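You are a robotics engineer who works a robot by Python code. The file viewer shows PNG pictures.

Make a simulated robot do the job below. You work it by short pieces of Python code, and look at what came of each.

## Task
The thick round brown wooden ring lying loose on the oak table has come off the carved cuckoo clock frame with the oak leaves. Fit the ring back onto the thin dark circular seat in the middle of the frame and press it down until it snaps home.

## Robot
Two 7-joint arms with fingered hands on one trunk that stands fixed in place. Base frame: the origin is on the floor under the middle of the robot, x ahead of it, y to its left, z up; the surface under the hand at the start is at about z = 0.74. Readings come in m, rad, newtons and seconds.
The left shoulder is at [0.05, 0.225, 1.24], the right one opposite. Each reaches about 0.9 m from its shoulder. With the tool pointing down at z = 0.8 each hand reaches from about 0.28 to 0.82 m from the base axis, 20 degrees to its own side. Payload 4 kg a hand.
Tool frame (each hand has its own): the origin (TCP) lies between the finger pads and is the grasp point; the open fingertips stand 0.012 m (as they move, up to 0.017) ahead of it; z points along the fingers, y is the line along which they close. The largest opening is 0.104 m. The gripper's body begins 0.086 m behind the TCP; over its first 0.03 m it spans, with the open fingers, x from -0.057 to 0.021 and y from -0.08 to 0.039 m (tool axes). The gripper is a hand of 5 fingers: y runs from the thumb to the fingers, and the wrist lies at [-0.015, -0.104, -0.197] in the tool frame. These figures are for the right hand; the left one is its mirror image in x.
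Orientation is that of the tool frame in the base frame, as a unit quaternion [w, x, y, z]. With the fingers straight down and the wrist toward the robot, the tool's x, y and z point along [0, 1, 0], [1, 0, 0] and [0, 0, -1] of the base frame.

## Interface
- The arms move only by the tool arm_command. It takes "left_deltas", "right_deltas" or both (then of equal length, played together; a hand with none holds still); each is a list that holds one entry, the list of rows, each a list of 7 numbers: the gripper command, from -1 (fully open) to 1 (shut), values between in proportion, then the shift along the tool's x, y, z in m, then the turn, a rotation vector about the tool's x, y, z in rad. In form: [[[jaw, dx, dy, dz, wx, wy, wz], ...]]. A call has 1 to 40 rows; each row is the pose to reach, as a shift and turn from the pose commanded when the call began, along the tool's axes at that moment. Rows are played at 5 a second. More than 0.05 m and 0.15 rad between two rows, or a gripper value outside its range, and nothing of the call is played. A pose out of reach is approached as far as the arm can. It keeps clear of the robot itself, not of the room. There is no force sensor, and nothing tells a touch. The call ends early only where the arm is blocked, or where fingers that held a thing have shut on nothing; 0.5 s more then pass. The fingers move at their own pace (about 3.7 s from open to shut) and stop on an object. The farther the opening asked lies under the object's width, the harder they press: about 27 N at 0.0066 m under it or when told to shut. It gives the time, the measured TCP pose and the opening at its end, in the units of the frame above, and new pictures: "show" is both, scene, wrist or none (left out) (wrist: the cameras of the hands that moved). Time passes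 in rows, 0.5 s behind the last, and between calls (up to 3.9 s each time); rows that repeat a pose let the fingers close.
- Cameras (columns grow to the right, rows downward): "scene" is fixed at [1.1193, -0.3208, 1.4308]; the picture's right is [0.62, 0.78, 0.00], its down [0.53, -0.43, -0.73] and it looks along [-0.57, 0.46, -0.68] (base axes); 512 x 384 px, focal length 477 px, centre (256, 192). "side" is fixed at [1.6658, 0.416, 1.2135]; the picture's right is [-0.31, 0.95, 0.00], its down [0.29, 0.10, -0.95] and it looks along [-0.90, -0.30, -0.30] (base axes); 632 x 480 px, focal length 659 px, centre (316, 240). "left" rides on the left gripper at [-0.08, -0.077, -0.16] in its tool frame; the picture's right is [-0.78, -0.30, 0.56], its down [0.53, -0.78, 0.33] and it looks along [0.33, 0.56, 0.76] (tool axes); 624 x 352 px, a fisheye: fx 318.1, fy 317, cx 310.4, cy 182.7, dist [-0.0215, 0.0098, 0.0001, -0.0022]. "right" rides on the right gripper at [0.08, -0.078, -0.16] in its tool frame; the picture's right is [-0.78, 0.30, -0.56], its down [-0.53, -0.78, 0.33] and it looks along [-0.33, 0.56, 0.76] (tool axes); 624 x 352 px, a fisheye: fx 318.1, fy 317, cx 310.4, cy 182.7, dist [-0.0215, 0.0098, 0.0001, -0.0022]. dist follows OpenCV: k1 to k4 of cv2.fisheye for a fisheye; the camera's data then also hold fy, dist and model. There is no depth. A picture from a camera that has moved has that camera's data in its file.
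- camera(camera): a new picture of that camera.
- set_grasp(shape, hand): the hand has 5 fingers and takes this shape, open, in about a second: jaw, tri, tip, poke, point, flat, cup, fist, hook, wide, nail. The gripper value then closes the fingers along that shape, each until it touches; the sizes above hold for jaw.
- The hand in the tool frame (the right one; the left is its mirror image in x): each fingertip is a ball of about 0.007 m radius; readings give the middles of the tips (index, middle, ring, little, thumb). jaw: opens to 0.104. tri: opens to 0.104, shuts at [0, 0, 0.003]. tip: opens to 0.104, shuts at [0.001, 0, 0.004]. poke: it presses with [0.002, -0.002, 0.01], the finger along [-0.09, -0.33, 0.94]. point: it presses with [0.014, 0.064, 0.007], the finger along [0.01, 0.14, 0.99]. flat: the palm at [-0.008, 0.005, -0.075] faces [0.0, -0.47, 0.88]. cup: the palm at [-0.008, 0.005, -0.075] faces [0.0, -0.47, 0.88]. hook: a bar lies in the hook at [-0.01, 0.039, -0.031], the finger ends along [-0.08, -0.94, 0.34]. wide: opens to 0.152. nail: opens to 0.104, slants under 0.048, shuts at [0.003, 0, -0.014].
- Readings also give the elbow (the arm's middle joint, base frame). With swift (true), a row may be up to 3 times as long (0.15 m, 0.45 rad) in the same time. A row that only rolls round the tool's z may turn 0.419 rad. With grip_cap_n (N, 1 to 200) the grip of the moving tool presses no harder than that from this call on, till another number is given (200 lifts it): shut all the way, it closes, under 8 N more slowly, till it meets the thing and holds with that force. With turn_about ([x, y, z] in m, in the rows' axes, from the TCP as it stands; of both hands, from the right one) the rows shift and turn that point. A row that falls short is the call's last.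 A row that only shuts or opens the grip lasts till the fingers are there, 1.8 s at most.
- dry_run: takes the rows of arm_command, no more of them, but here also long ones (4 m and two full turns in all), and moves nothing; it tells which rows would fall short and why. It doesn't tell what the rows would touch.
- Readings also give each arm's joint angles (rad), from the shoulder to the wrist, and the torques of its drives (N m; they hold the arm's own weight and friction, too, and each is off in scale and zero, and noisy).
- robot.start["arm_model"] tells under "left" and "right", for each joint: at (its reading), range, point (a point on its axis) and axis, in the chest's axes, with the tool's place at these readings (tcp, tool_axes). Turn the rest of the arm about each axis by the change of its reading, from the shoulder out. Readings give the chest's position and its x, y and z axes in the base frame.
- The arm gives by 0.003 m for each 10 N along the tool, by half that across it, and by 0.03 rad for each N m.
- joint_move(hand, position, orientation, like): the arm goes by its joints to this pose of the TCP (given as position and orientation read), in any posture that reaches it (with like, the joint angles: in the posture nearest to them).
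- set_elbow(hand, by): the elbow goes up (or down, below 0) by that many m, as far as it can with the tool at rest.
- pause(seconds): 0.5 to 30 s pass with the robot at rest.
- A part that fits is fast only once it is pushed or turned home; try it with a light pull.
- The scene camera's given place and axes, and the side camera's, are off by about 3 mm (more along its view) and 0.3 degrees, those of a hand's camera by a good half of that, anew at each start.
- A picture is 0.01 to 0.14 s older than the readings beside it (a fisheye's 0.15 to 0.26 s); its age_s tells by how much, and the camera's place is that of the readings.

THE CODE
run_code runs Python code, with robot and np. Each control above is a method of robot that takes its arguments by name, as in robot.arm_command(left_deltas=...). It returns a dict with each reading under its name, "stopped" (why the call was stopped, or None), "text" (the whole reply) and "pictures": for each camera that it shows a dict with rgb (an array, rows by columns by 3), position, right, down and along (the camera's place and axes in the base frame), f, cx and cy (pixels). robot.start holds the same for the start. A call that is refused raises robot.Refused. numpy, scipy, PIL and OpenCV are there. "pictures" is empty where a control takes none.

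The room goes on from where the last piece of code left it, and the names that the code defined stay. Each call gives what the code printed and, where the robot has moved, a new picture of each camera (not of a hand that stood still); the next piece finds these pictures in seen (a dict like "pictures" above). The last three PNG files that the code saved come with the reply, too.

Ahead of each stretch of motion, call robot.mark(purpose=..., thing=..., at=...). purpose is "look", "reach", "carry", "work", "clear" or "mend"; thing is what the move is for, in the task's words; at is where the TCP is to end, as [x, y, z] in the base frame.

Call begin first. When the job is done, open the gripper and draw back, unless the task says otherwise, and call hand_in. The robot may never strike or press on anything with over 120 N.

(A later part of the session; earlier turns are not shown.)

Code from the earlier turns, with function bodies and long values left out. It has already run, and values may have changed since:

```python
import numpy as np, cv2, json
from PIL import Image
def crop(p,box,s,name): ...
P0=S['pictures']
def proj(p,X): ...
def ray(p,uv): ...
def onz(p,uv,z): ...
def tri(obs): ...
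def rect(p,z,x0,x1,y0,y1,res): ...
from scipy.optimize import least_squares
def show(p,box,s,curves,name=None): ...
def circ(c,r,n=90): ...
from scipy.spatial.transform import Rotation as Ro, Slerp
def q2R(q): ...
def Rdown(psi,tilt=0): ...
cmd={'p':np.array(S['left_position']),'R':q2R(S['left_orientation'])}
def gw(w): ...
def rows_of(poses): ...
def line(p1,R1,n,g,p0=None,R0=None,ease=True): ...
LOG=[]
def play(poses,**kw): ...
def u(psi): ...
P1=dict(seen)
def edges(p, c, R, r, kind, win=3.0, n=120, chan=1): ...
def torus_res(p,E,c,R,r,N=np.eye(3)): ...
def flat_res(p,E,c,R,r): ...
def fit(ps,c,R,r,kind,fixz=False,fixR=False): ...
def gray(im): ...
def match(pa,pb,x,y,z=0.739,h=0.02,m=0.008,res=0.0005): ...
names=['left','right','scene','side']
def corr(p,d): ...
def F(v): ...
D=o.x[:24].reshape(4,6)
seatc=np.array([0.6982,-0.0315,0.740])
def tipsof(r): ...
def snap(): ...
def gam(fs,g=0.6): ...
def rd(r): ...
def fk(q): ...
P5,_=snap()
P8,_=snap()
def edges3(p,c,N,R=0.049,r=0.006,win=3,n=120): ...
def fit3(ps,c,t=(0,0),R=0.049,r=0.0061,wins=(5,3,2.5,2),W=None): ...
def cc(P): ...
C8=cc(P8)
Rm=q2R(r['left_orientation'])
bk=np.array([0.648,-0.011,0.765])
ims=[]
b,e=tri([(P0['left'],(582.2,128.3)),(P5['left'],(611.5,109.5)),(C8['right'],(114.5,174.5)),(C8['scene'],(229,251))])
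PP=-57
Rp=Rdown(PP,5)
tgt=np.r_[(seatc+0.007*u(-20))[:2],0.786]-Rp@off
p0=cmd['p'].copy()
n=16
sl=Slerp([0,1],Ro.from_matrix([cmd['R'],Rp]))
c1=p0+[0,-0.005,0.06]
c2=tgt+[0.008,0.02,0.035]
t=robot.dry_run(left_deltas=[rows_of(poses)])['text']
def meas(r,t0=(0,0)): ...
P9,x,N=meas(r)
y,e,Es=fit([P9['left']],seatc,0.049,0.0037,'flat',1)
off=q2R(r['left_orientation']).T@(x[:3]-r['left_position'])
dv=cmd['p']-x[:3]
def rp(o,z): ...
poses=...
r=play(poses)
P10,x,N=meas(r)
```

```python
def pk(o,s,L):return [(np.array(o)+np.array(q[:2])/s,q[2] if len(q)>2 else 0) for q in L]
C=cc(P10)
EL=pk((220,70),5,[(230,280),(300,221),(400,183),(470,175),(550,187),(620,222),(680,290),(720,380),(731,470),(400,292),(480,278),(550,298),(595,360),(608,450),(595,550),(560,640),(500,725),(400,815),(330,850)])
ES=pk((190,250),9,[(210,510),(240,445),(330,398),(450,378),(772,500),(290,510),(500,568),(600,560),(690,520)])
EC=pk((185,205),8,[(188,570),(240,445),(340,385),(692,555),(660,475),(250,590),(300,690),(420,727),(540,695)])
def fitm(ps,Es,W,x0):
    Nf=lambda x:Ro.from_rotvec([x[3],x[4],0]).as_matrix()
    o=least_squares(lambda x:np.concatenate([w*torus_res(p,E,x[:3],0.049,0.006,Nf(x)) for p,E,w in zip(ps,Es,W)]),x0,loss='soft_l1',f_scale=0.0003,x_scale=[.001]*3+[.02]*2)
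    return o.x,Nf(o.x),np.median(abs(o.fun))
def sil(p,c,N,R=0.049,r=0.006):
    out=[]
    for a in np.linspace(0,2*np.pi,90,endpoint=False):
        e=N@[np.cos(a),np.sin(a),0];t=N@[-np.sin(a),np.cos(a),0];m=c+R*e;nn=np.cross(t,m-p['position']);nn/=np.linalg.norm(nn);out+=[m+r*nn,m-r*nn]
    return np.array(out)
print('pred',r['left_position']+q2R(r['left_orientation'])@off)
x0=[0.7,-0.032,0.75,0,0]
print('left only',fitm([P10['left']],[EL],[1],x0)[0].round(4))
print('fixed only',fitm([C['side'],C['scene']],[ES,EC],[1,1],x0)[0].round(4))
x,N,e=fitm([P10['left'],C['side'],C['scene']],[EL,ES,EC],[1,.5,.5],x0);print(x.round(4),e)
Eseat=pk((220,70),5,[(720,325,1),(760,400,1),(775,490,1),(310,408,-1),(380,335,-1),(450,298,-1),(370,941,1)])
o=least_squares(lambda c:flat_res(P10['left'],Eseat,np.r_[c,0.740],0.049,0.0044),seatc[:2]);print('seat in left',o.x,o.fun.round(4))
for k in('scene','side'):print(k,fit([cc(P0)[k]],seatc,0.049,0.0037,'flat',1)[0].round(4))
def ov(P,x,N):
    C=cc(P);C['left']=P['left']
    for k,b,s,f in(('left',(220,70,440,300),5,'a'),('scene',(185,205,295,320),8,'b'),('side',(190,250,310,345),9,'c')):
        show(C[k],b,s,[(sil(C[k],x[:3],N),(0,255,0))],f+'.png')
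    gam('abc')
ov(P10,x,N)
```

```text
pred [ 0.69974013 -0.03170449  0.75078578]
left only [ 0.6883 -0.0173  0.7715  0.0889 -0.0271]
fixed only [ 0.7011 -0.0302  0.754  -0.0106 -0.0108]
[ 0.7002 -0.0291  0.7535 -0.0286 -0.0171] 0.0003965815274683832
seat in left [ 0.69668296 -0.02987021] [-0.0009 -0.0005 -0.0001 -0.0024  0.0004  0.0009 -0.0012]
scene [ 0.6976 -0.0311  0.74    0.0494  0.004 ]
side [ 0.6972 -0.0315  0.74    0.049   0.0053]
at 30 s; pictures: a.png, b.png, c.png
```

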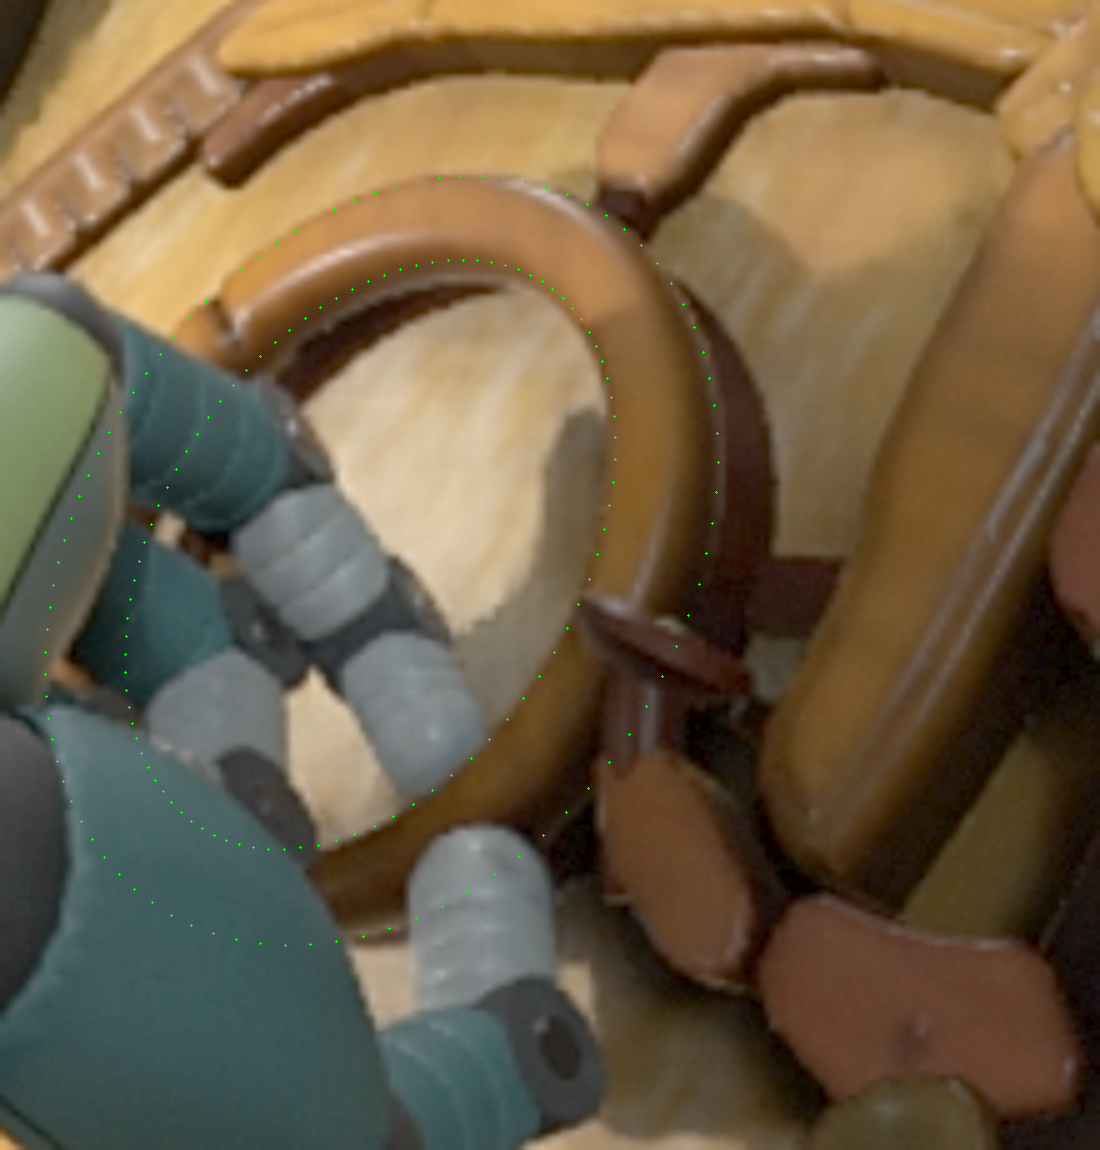

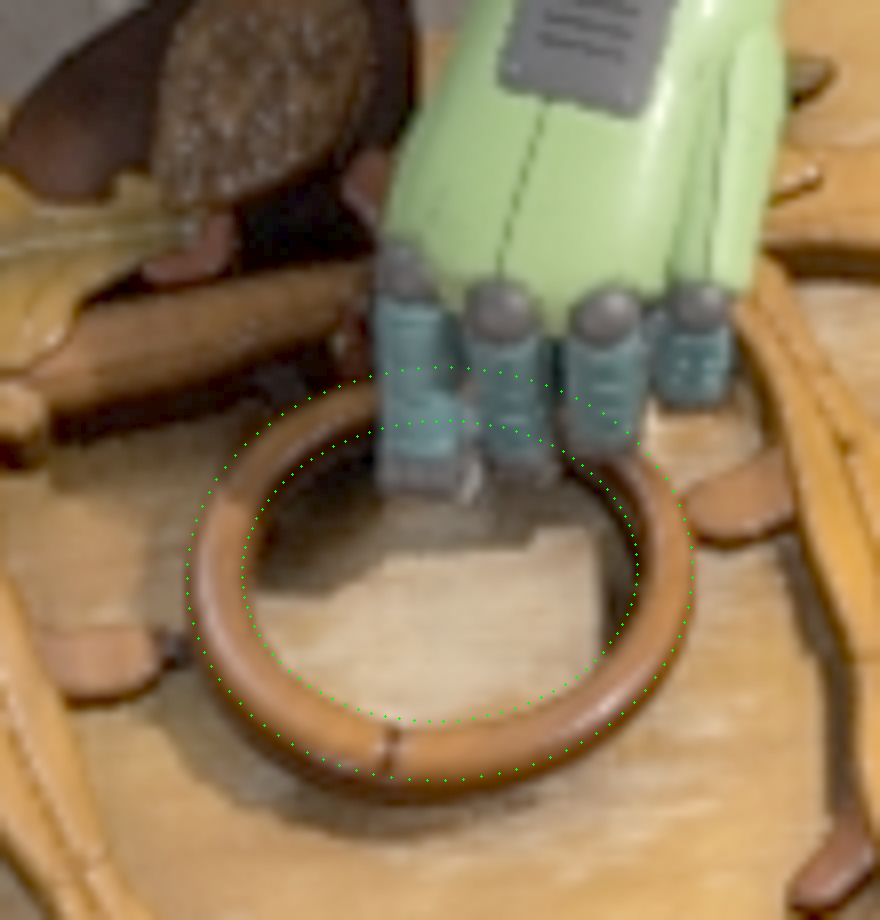

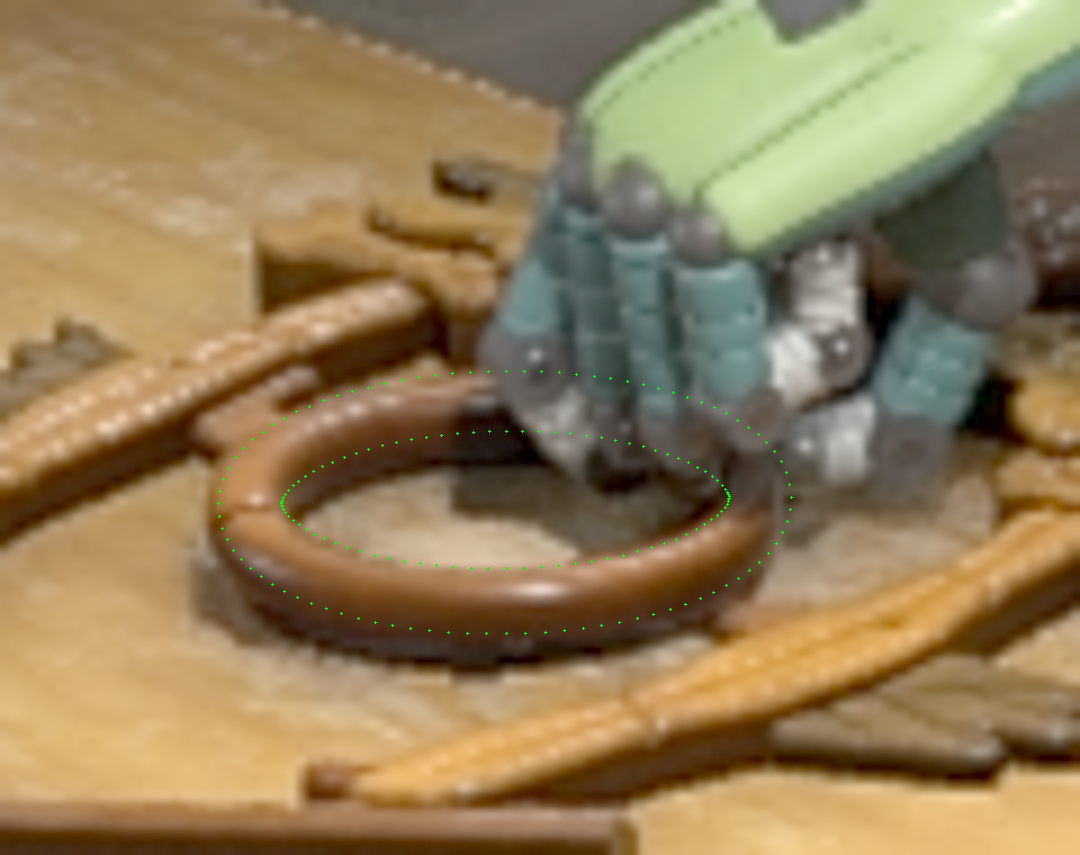

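```python
p=cmd['p'].copy()
poses=[(1,p+d,Rp) for d in([-0.0007,0,-0.002],[-0.002,-0.0003,-0.0032],[-0.0028,-0.0004,-0.0042],[-0.0028,-0.0004,-0.0055])]
robot.mark(purpose='carry',thing='thick round brown wooden ring',at=poses[-1][1].tolist())
r=play(poses)
P11,_=snap()
ov(P11,np.array([0.6974,-0.0311,0.748]),np.eye(3))
```

```text
stopped None cmd [0.6711 0.0076 0.7353]
left_position [0.6734, 0.0088, 0.7351]
left_orientation [0.042, 0.958, 0.284, 0.013]
left_width 0.0072
left_shape nail
left_fingertips [[-0.0037, 0.0089, -0.0143], [0.0087, -0.002, -0.058], [0.0248, -0.0042, -0.0661], [0.0367, -0.0045, -0.0705], [-0.0035, -0.0119, -0.015]]
left_joint angles [0.862, 0.059, -0.841, 0.616, 1.227, -0.756, -0.897]
left_joint torques [18.32, -2.24, 2.38, 5.12, 0.46, 0.3, 0.0]
left_elbow [0.3229, 0.23, 1.0227]
left joints allow a turn about the tool's z of [0.175, -1.745]
at 31 s; pictures: scene, left, side, a.png, b.png, c.png
```

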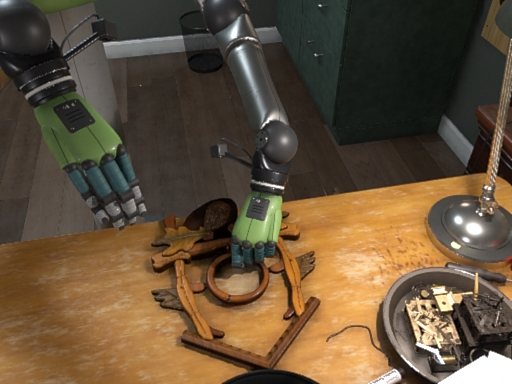

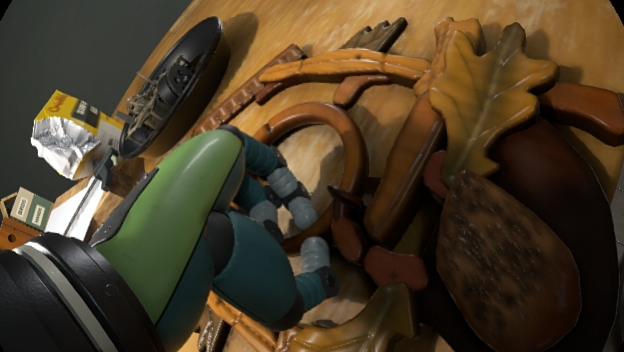

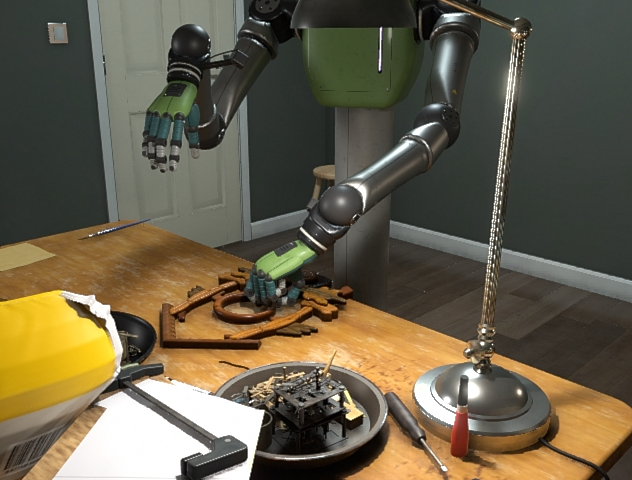

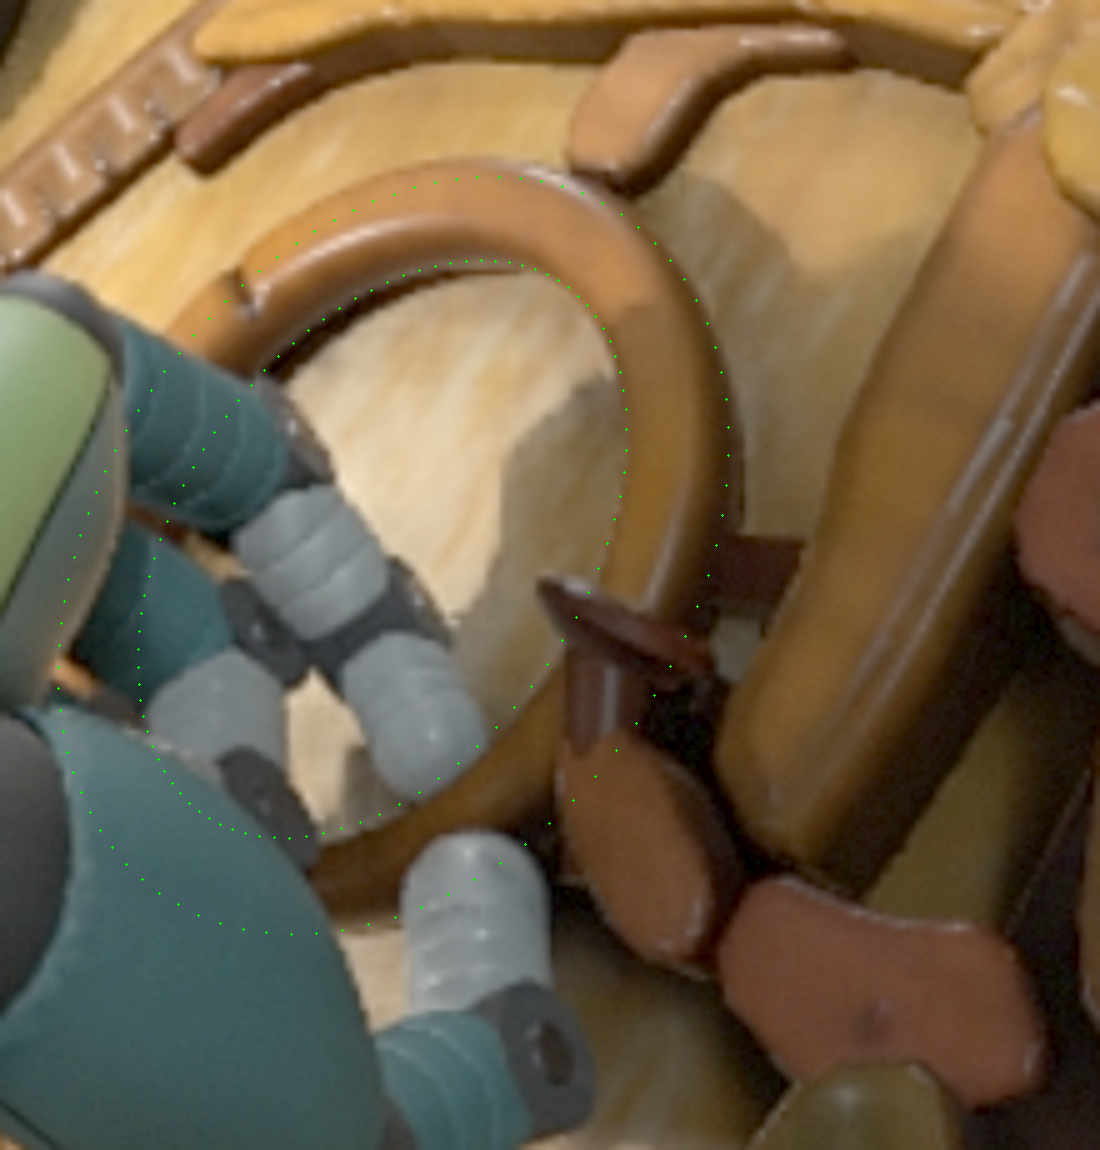

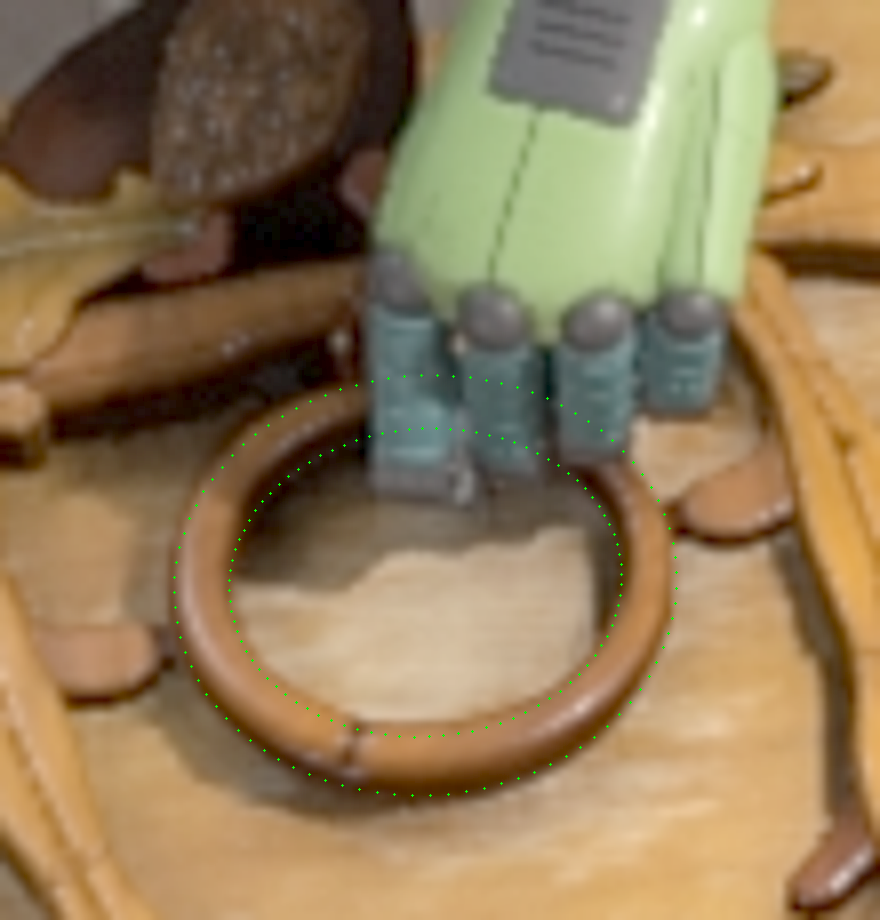

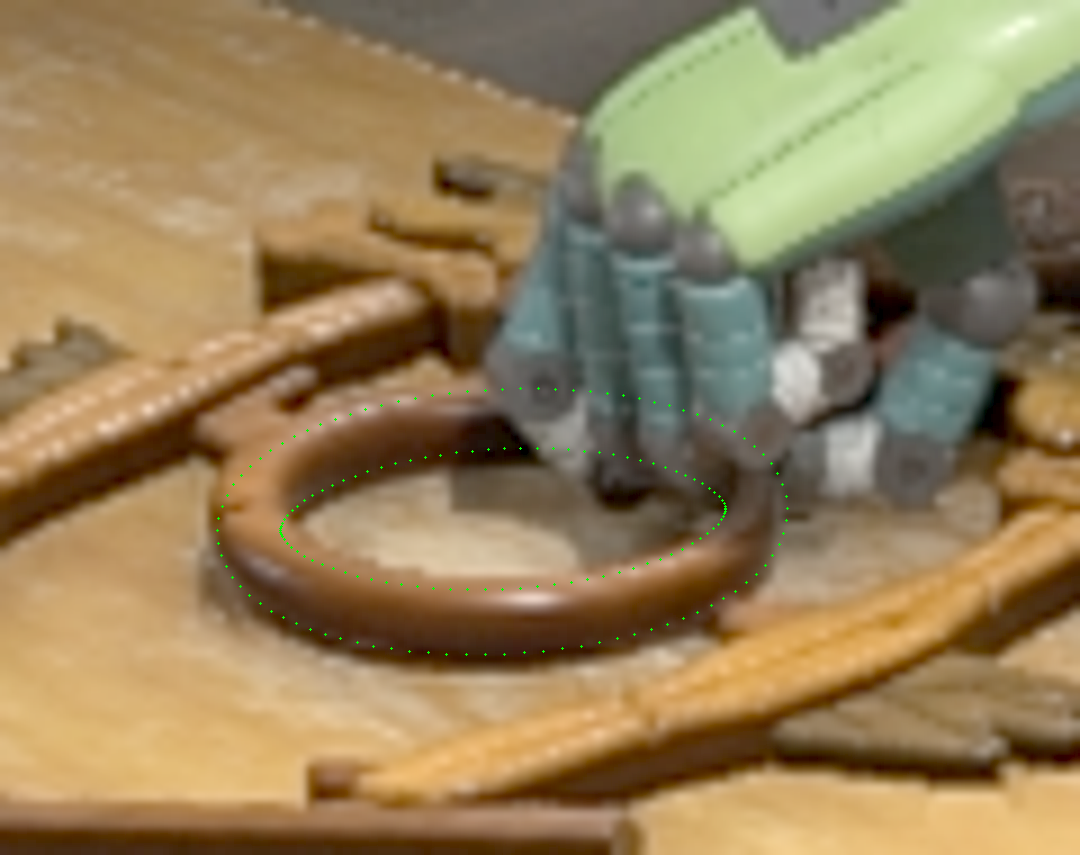

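```python
gp=np.array([-0.003,-0.001,-0.012]);G=cmd['p']+cmd['R']@gp
def about(tl):R=Rdown(PP,tl);return G-R@gp,R
seatc=np.array([0.6974,-0.0311,0.740])
robot.mark(purpose='carry',thing='thick round brown wooden ring',at=about(2)[0].tolist())
r=play([(1,*about(3.5)),(1,*about(2)),(gw(0.022),*about(2)),(gw(0.022),*about(2))])
P12,_=snap()
ov(P12,np.array([0.6974,-0.0311,0.748]),np.eye(3))
```

```text
stopped None cmd [0.6708 0.0081 0.7352]
left_position [0.6722, 0.0086, 0.7346]
left_orientation [0.016, 0.958, 0.285, 0.006]
left_width 0.0223
left_shape nail
left_fingertips [[-0.0025, 0.0183, -0.0137], [0.01, -0.0034, -0.0473], [0.0252, -0.0086, -0.0583], [0.0369, -0.0076, -0.063], [-0.0031, -0.0188, -0.0149]]
left_joint angles [0.888, 0.042, -0.869, 0.586, 1.19, -0.784, -0.848]
left_joint torques [20.25, -1.6, 2.77, 5.62, 0.43, 0.53, 0.0]
left_elbow [0.3278, 0.2239, 1.0299]
left joints allow a turn about the tool's z of [0.175, -1.745]
at 32 s; pictures: scene, left, side, a.png, b.png, c.png
```

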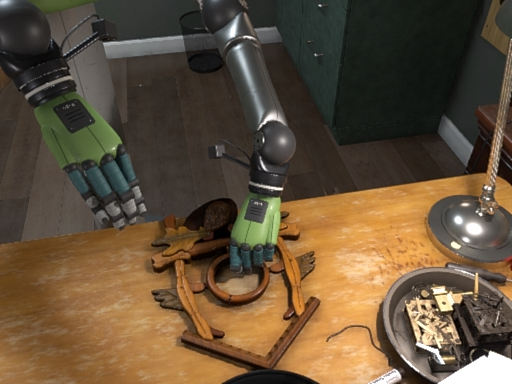

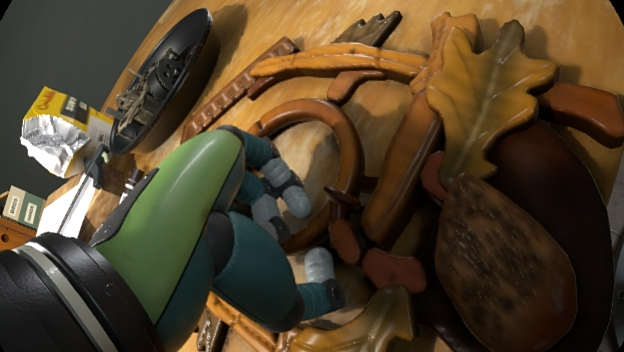

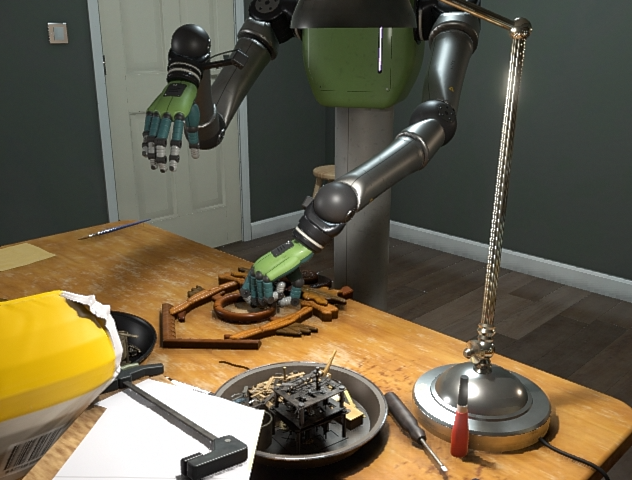

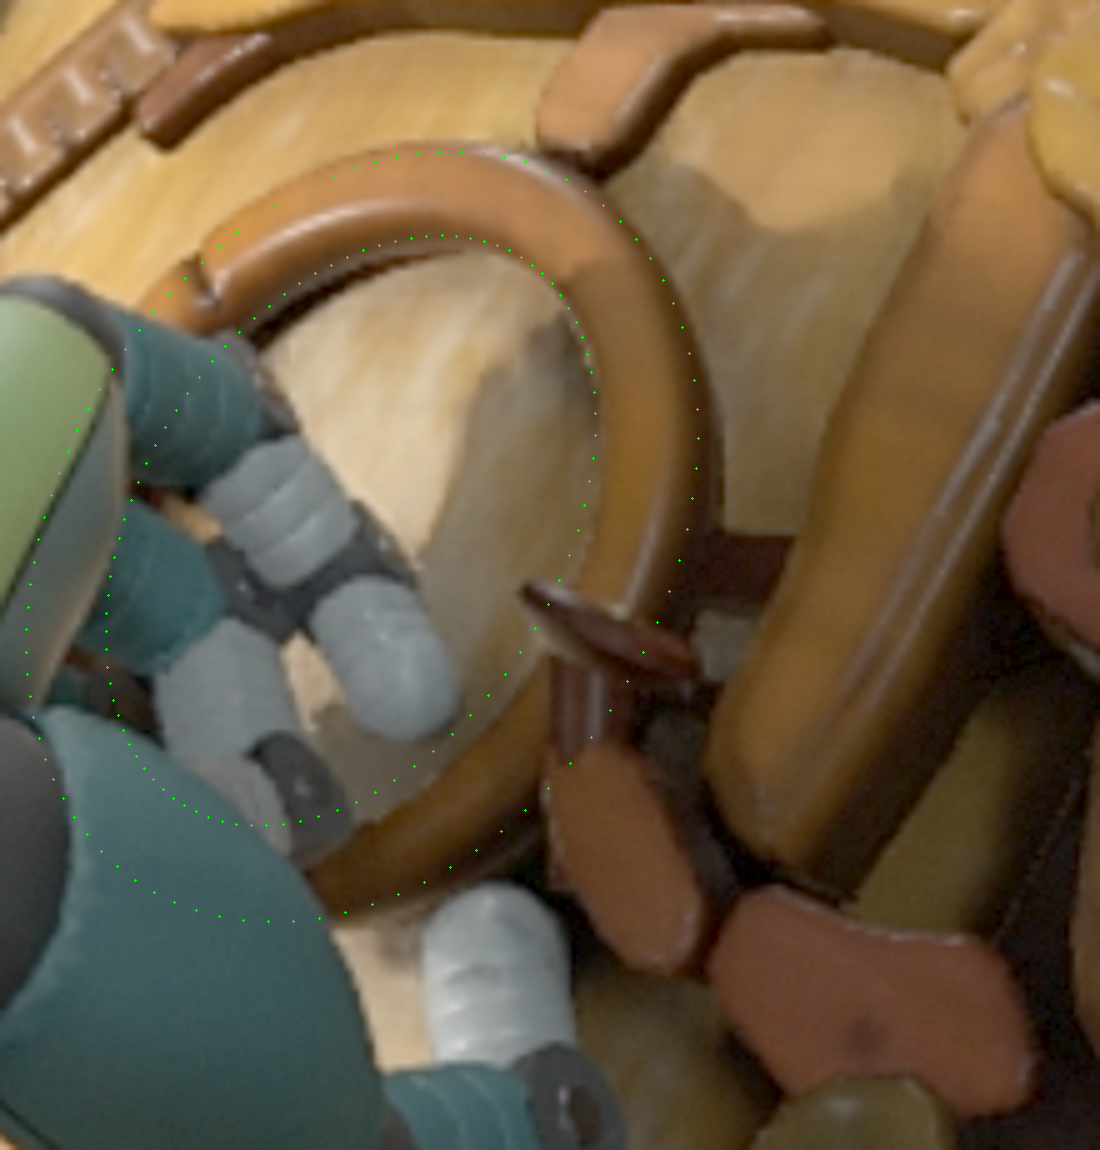

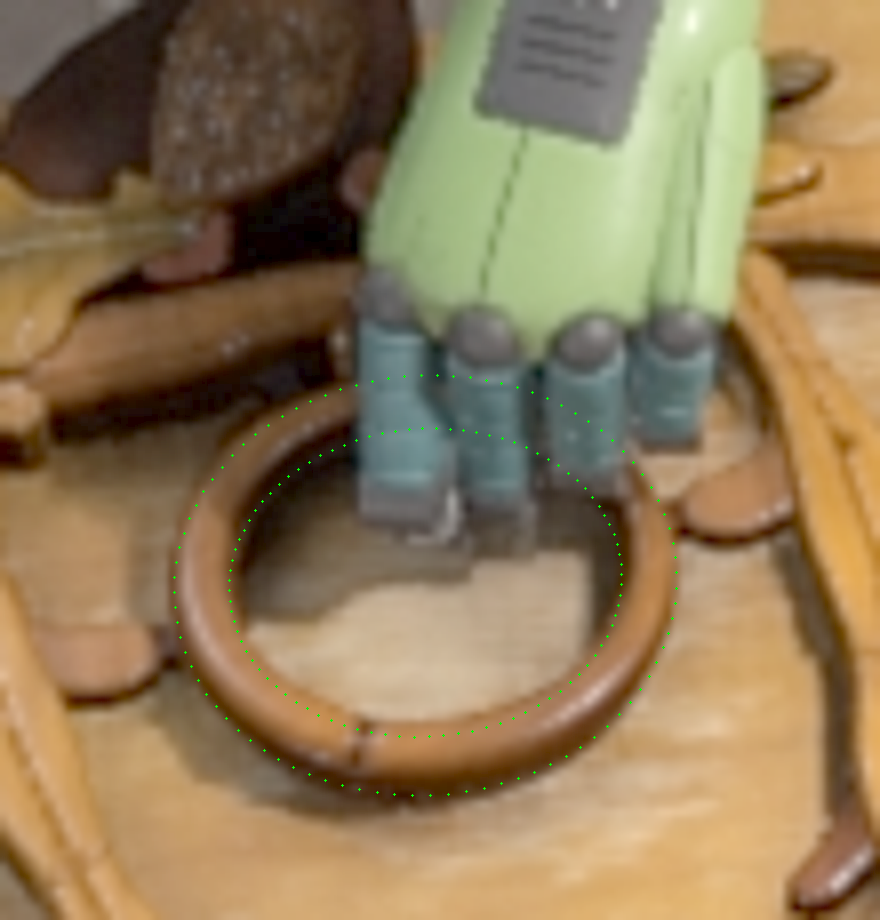

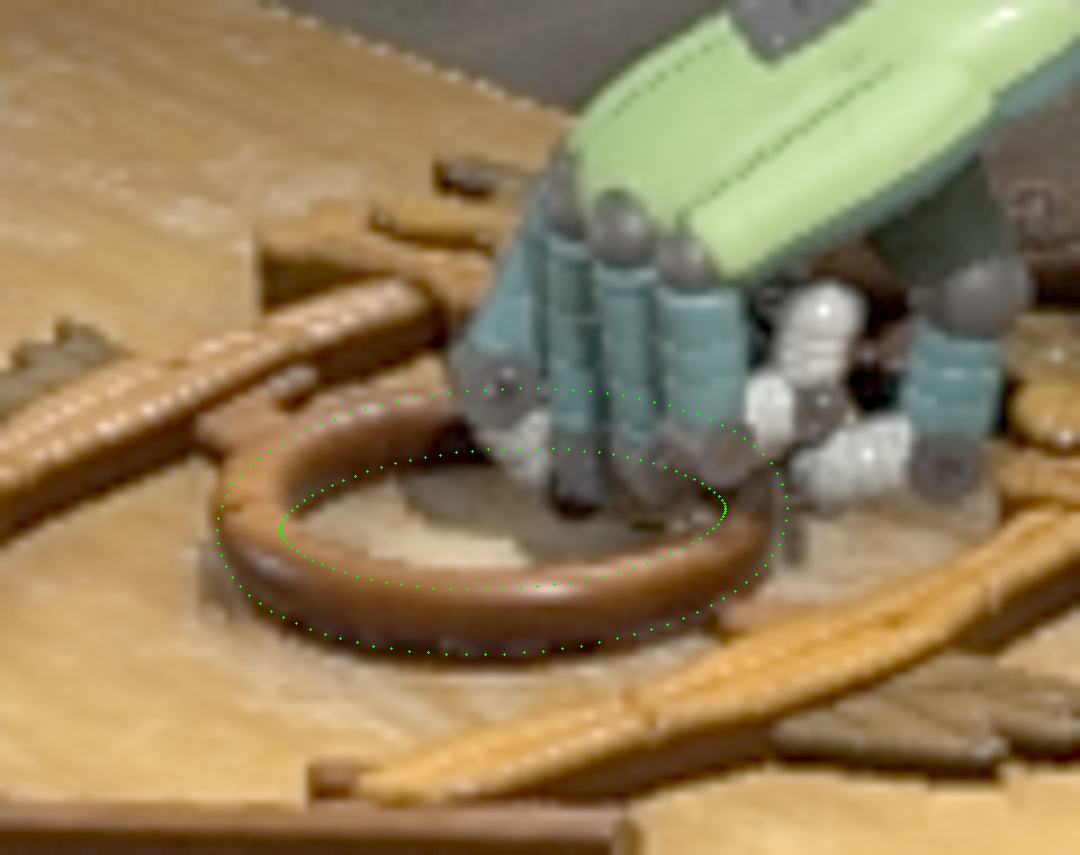

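```python
Rq=Rdown(PP,1)
p=cmd['p'].copy();top=np.array([0.6966,-0.0312,0.782])
robot.mark(purpose='reach',thing='thick round brown wooden ring',at=[0.6966,-0.0312,0.768])
poses=[];n=8
c1=p+[0,0,0.045];c2=top+[-0.012,0.018,0.004]
for i in range(1,n+1):
    t=i/n;s=t*t*(3-2*t)
    poses.append((gw(0.03) if i<4 else gw(0.05),(1-s)**3*p+3*s*(1-s)**2*c1+3*s*s*(1-s)*c2+s**3*top,Rdown(PP,2-s)))
r=play(poses,grip_cap_n=200)
r=robot.set_grasp(shape='tri',hand='left')
r=play(line(top-[0,0,0.008],Rq,4,gw(0.082)));tips=tipsof(r);print(tips.round(4),np.hypot(*(tips-seatc)[:,:2].T))
P13,_=snap()
ov(P13,np.array([0.6974,-0.0311,0.751]),np.eye(3))
```

```text
stopped None cmd [ 0.6966 -0.0312  0.782 ]
left_position [0.6958, -0.0316, 0.7829]
left_orientation [0.006, 0.959, 0.284, 0.004]
left_width 0.0502
left_shape nail
left_fingertips [[-0.0007, 0.0325, -0.0121], [0.0093, -0.0028, -0.047], [0.0247, -0.0072, -0.0559], [0.0382, -0.0081, -0.0616], [-0.0005, -0.0325, -0.0129]]
left_joint angles [1.045, -0.073, -0.979, 0.408, 1.286, -0.794, -0.822]
left_joint torques [20.69, -1.6, 2.2, 5.2, 0.44, 0.57, 0.04]
left_elbow [0.3578, 0.1821, 1.0748]
left joints allow a turn about the tool's z of [0.0, -1.571]
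stopped None cmd [ 0.6966 -0.0312  0.774 ]
left_position [0.6992, -0.0308, 0.7741]
left_orientation [0.006, 0.959, 0.284, 0.003]
left_width 0.0809
left_shape tri
left_fingertips [[-0.008, 0.0475, 0.004], [0.0087, 0.0492, 0.0043], [0.0247, -0.0072, -0.0559], [0.0382, -0.0081, -0.0616], [-0.0009, -0.0486, 0.0032]]
left_joint angles [1.075, -0.101, -1.082, 0.318, 1.438, -0.756, -0.888]
left_joint torques [20.95, -1.79, 2.45, 4.49, 0.36, 0.47, 0.01]
left_elbow [0.3564, 0.172, 1.0797]
left joints allow a turn about the tool's z of [0.0, 0.0]
[[ 0.7184 -0.075   0.7707]
 [ 0.7333 -0.0674  0.7705]
 [ 0.7155 -0.0108  0.83  ]
 [ 0.7263 -0.0026  0.8357]
 [ 0.672   0.0094  0.7703]] [0.04868903 0.05104786 0.02721437 0.04056302 0.04783134]
at 36 s; pictures: scene, left, side, a.png, b.png, c.png
```

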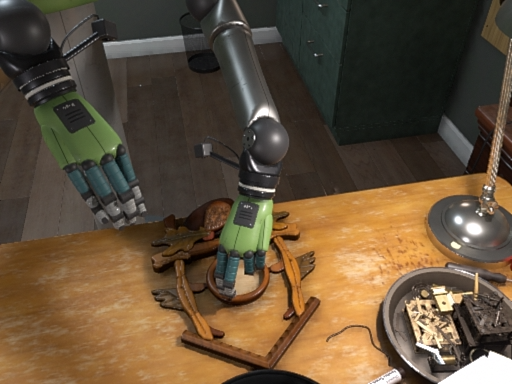

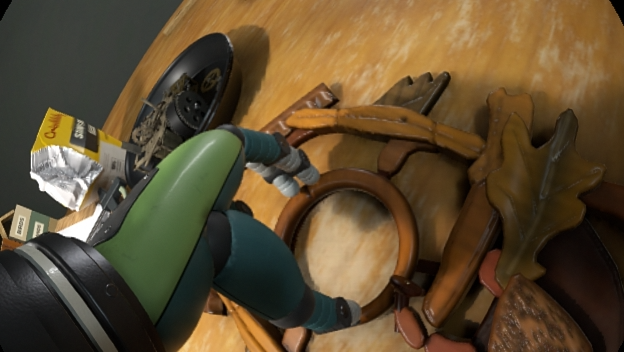

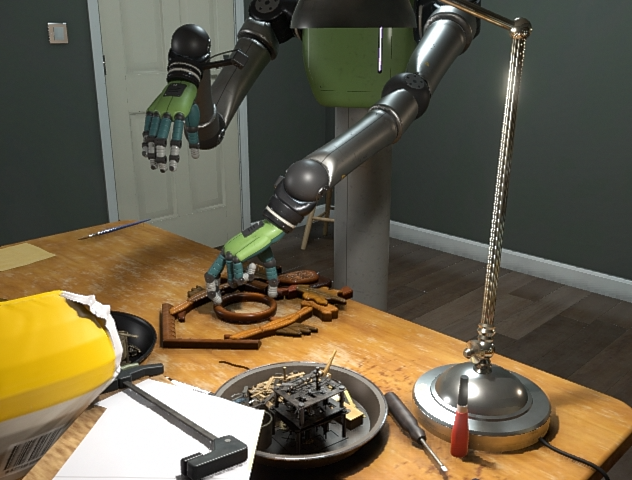

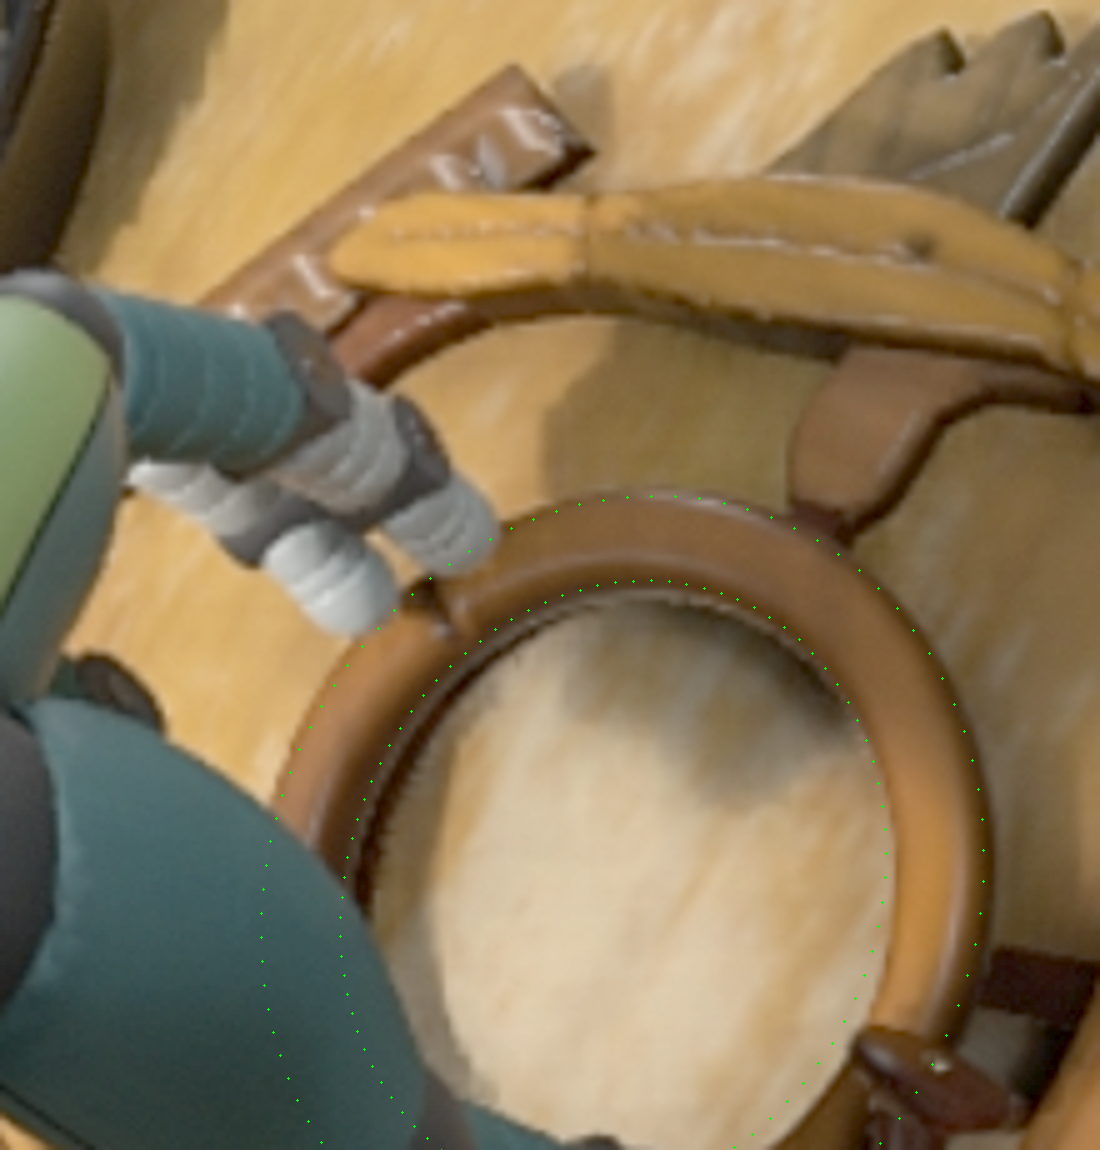

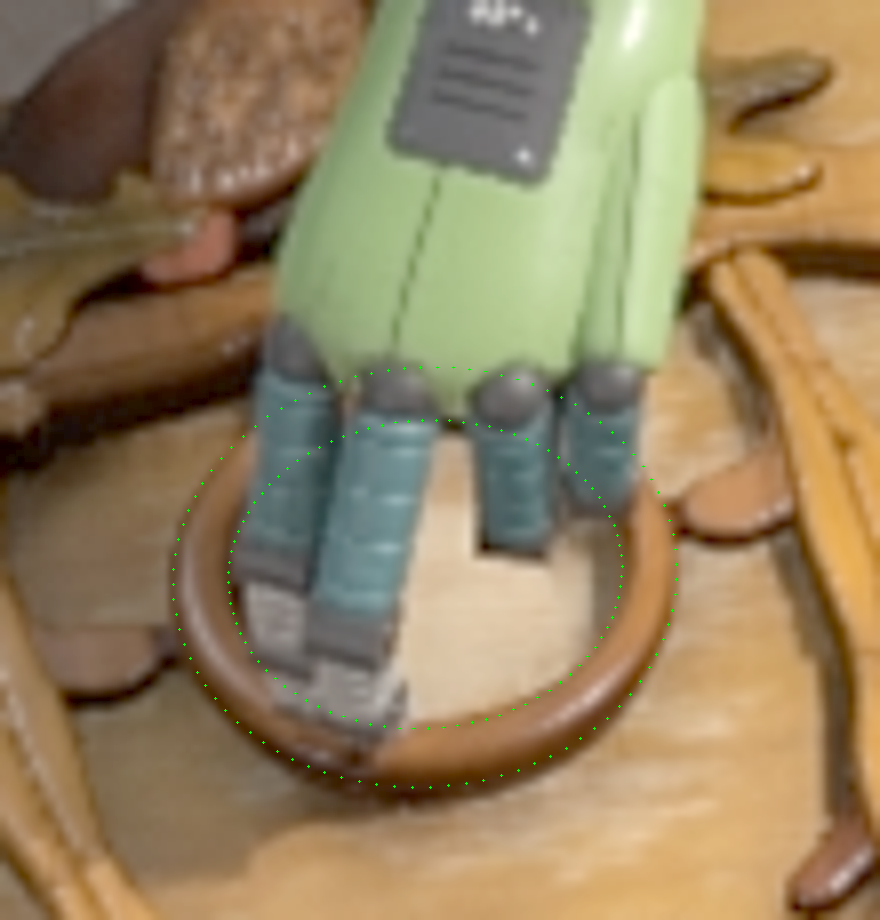

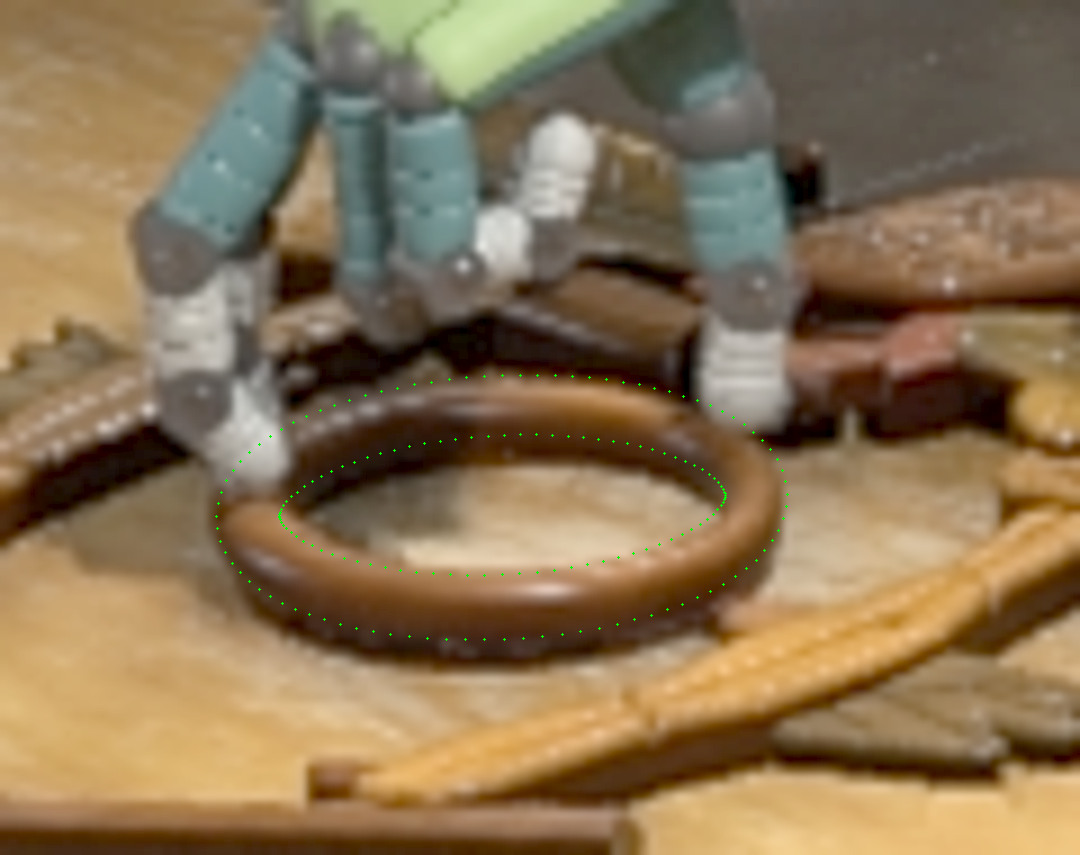

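```python
rp_,e=tri([(P9['left'],(220+822/5,70+845/5)),(P12['left'],(220+556/5,70+775/5)),(C8['right'],(89+12.5,151+16.5))]);d=rp_-seatc;print('red part',rp_,e,np.hypot(d[0],d[1]),np.degrees(np.arctan2(d[1],d[0])))
Rq=Rdown(-50,1);G_=gw(0.082)
c=np.array([0.6956,-0.0313,0])
poses=[(G_,c+[0.0005,0,0.7728],Rdown(-53,1)),(G_,c+[0,0,0.771],Rq)]+[(G_,c+[-0.15*max(0,0.768-z),0.06*max(0,0.768-z),z],Rq) for z in(0.768,0.765,0.762,0.759,0.756,0.754,0.753)]
t=robot.dry_run(left_deltas=[rows_of(poses)])['text'];print(t)
assert 'every row' in t
robot.mark(purpose='work',thing='thick round brown wooden ring',at=[0.6974,-0.0311,0.765])
r=play(poses);tips=tipsof(r);print(tips.round(4),np.hypot(*(tips-seatc)[:,:2].T))
T0=np.array(LOG[-2][1]['left_joint torques'])
def force(r,T0):return -np.linalg.lstsq(fk(r['left_joint angles'])[1],np.array(r['left_joint torques'])-T0,rcond=None)[0].round(1)
print('F',force(r,T0))
P14,_=snap()
ov(P14,np.array([0.6974,-0.0311,0.751]),np.eye(3))
```

```text
red part [0.64581351 0.00471789 0.76029306] [array([-0.6,  2.2]), array([-1.2, -1.9]), array([-0.2,  0.8])] 0.06280196816022733 145.22671068566183
every row is in reach
left fingertips at the last pose, as now bent (base frame): [[0.719, -0.072, 0.75], [0.733, -0.062, 0.75], [0.709, -0.008, 0.809], [0.717, 0.001, 0.815], [0.663, 0.007, 0.749]]
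stopped None cmd [ 0.6934 -0.0304  0.753 ]
left_position [0.6986, -0.0337, 0.7636]
left_orientation [0.005, 0.94, 0.342, 0.006]
left_width 0.0831
left_shape tri
left_fingertips [[-0.008, 0.0475, 0.004], [0.0079, 0.0487, 0.0046], [0.0247, -0.0072, -0.0559], [0.0382, -0.0081, -0.0616], [0.0006, -0.0513, 0.0026]]
left_joint angles [1.072, -0.068, -1.285, 0.391, 1.485, -0.648, -0.651]
left_joint torques [10.38, 0.41, -0.34, 0.04, -0.61, -0.51, -0.19]
left_elbow [0.3544, 0.1821, 1.0757]
left joints allow a turn about the tool's z of [0.0, 0.0]
[[ 0.723  -0.0753  0.7602]
 [ 0.736  -0.066   0.7597]
 [ 0.7121 -0.012   0.8196]
 [ 0.7218 -0.0026  0.8254]
 [ 0.6661  0.006   0.7603]] [0.05106375 0.05201865 0.02407567 0.03747537 0.04849719]
F [-3.6  0.8 19.1]
at 39 s; pictures: scene, left, side, a.png, b.png, c.png
```

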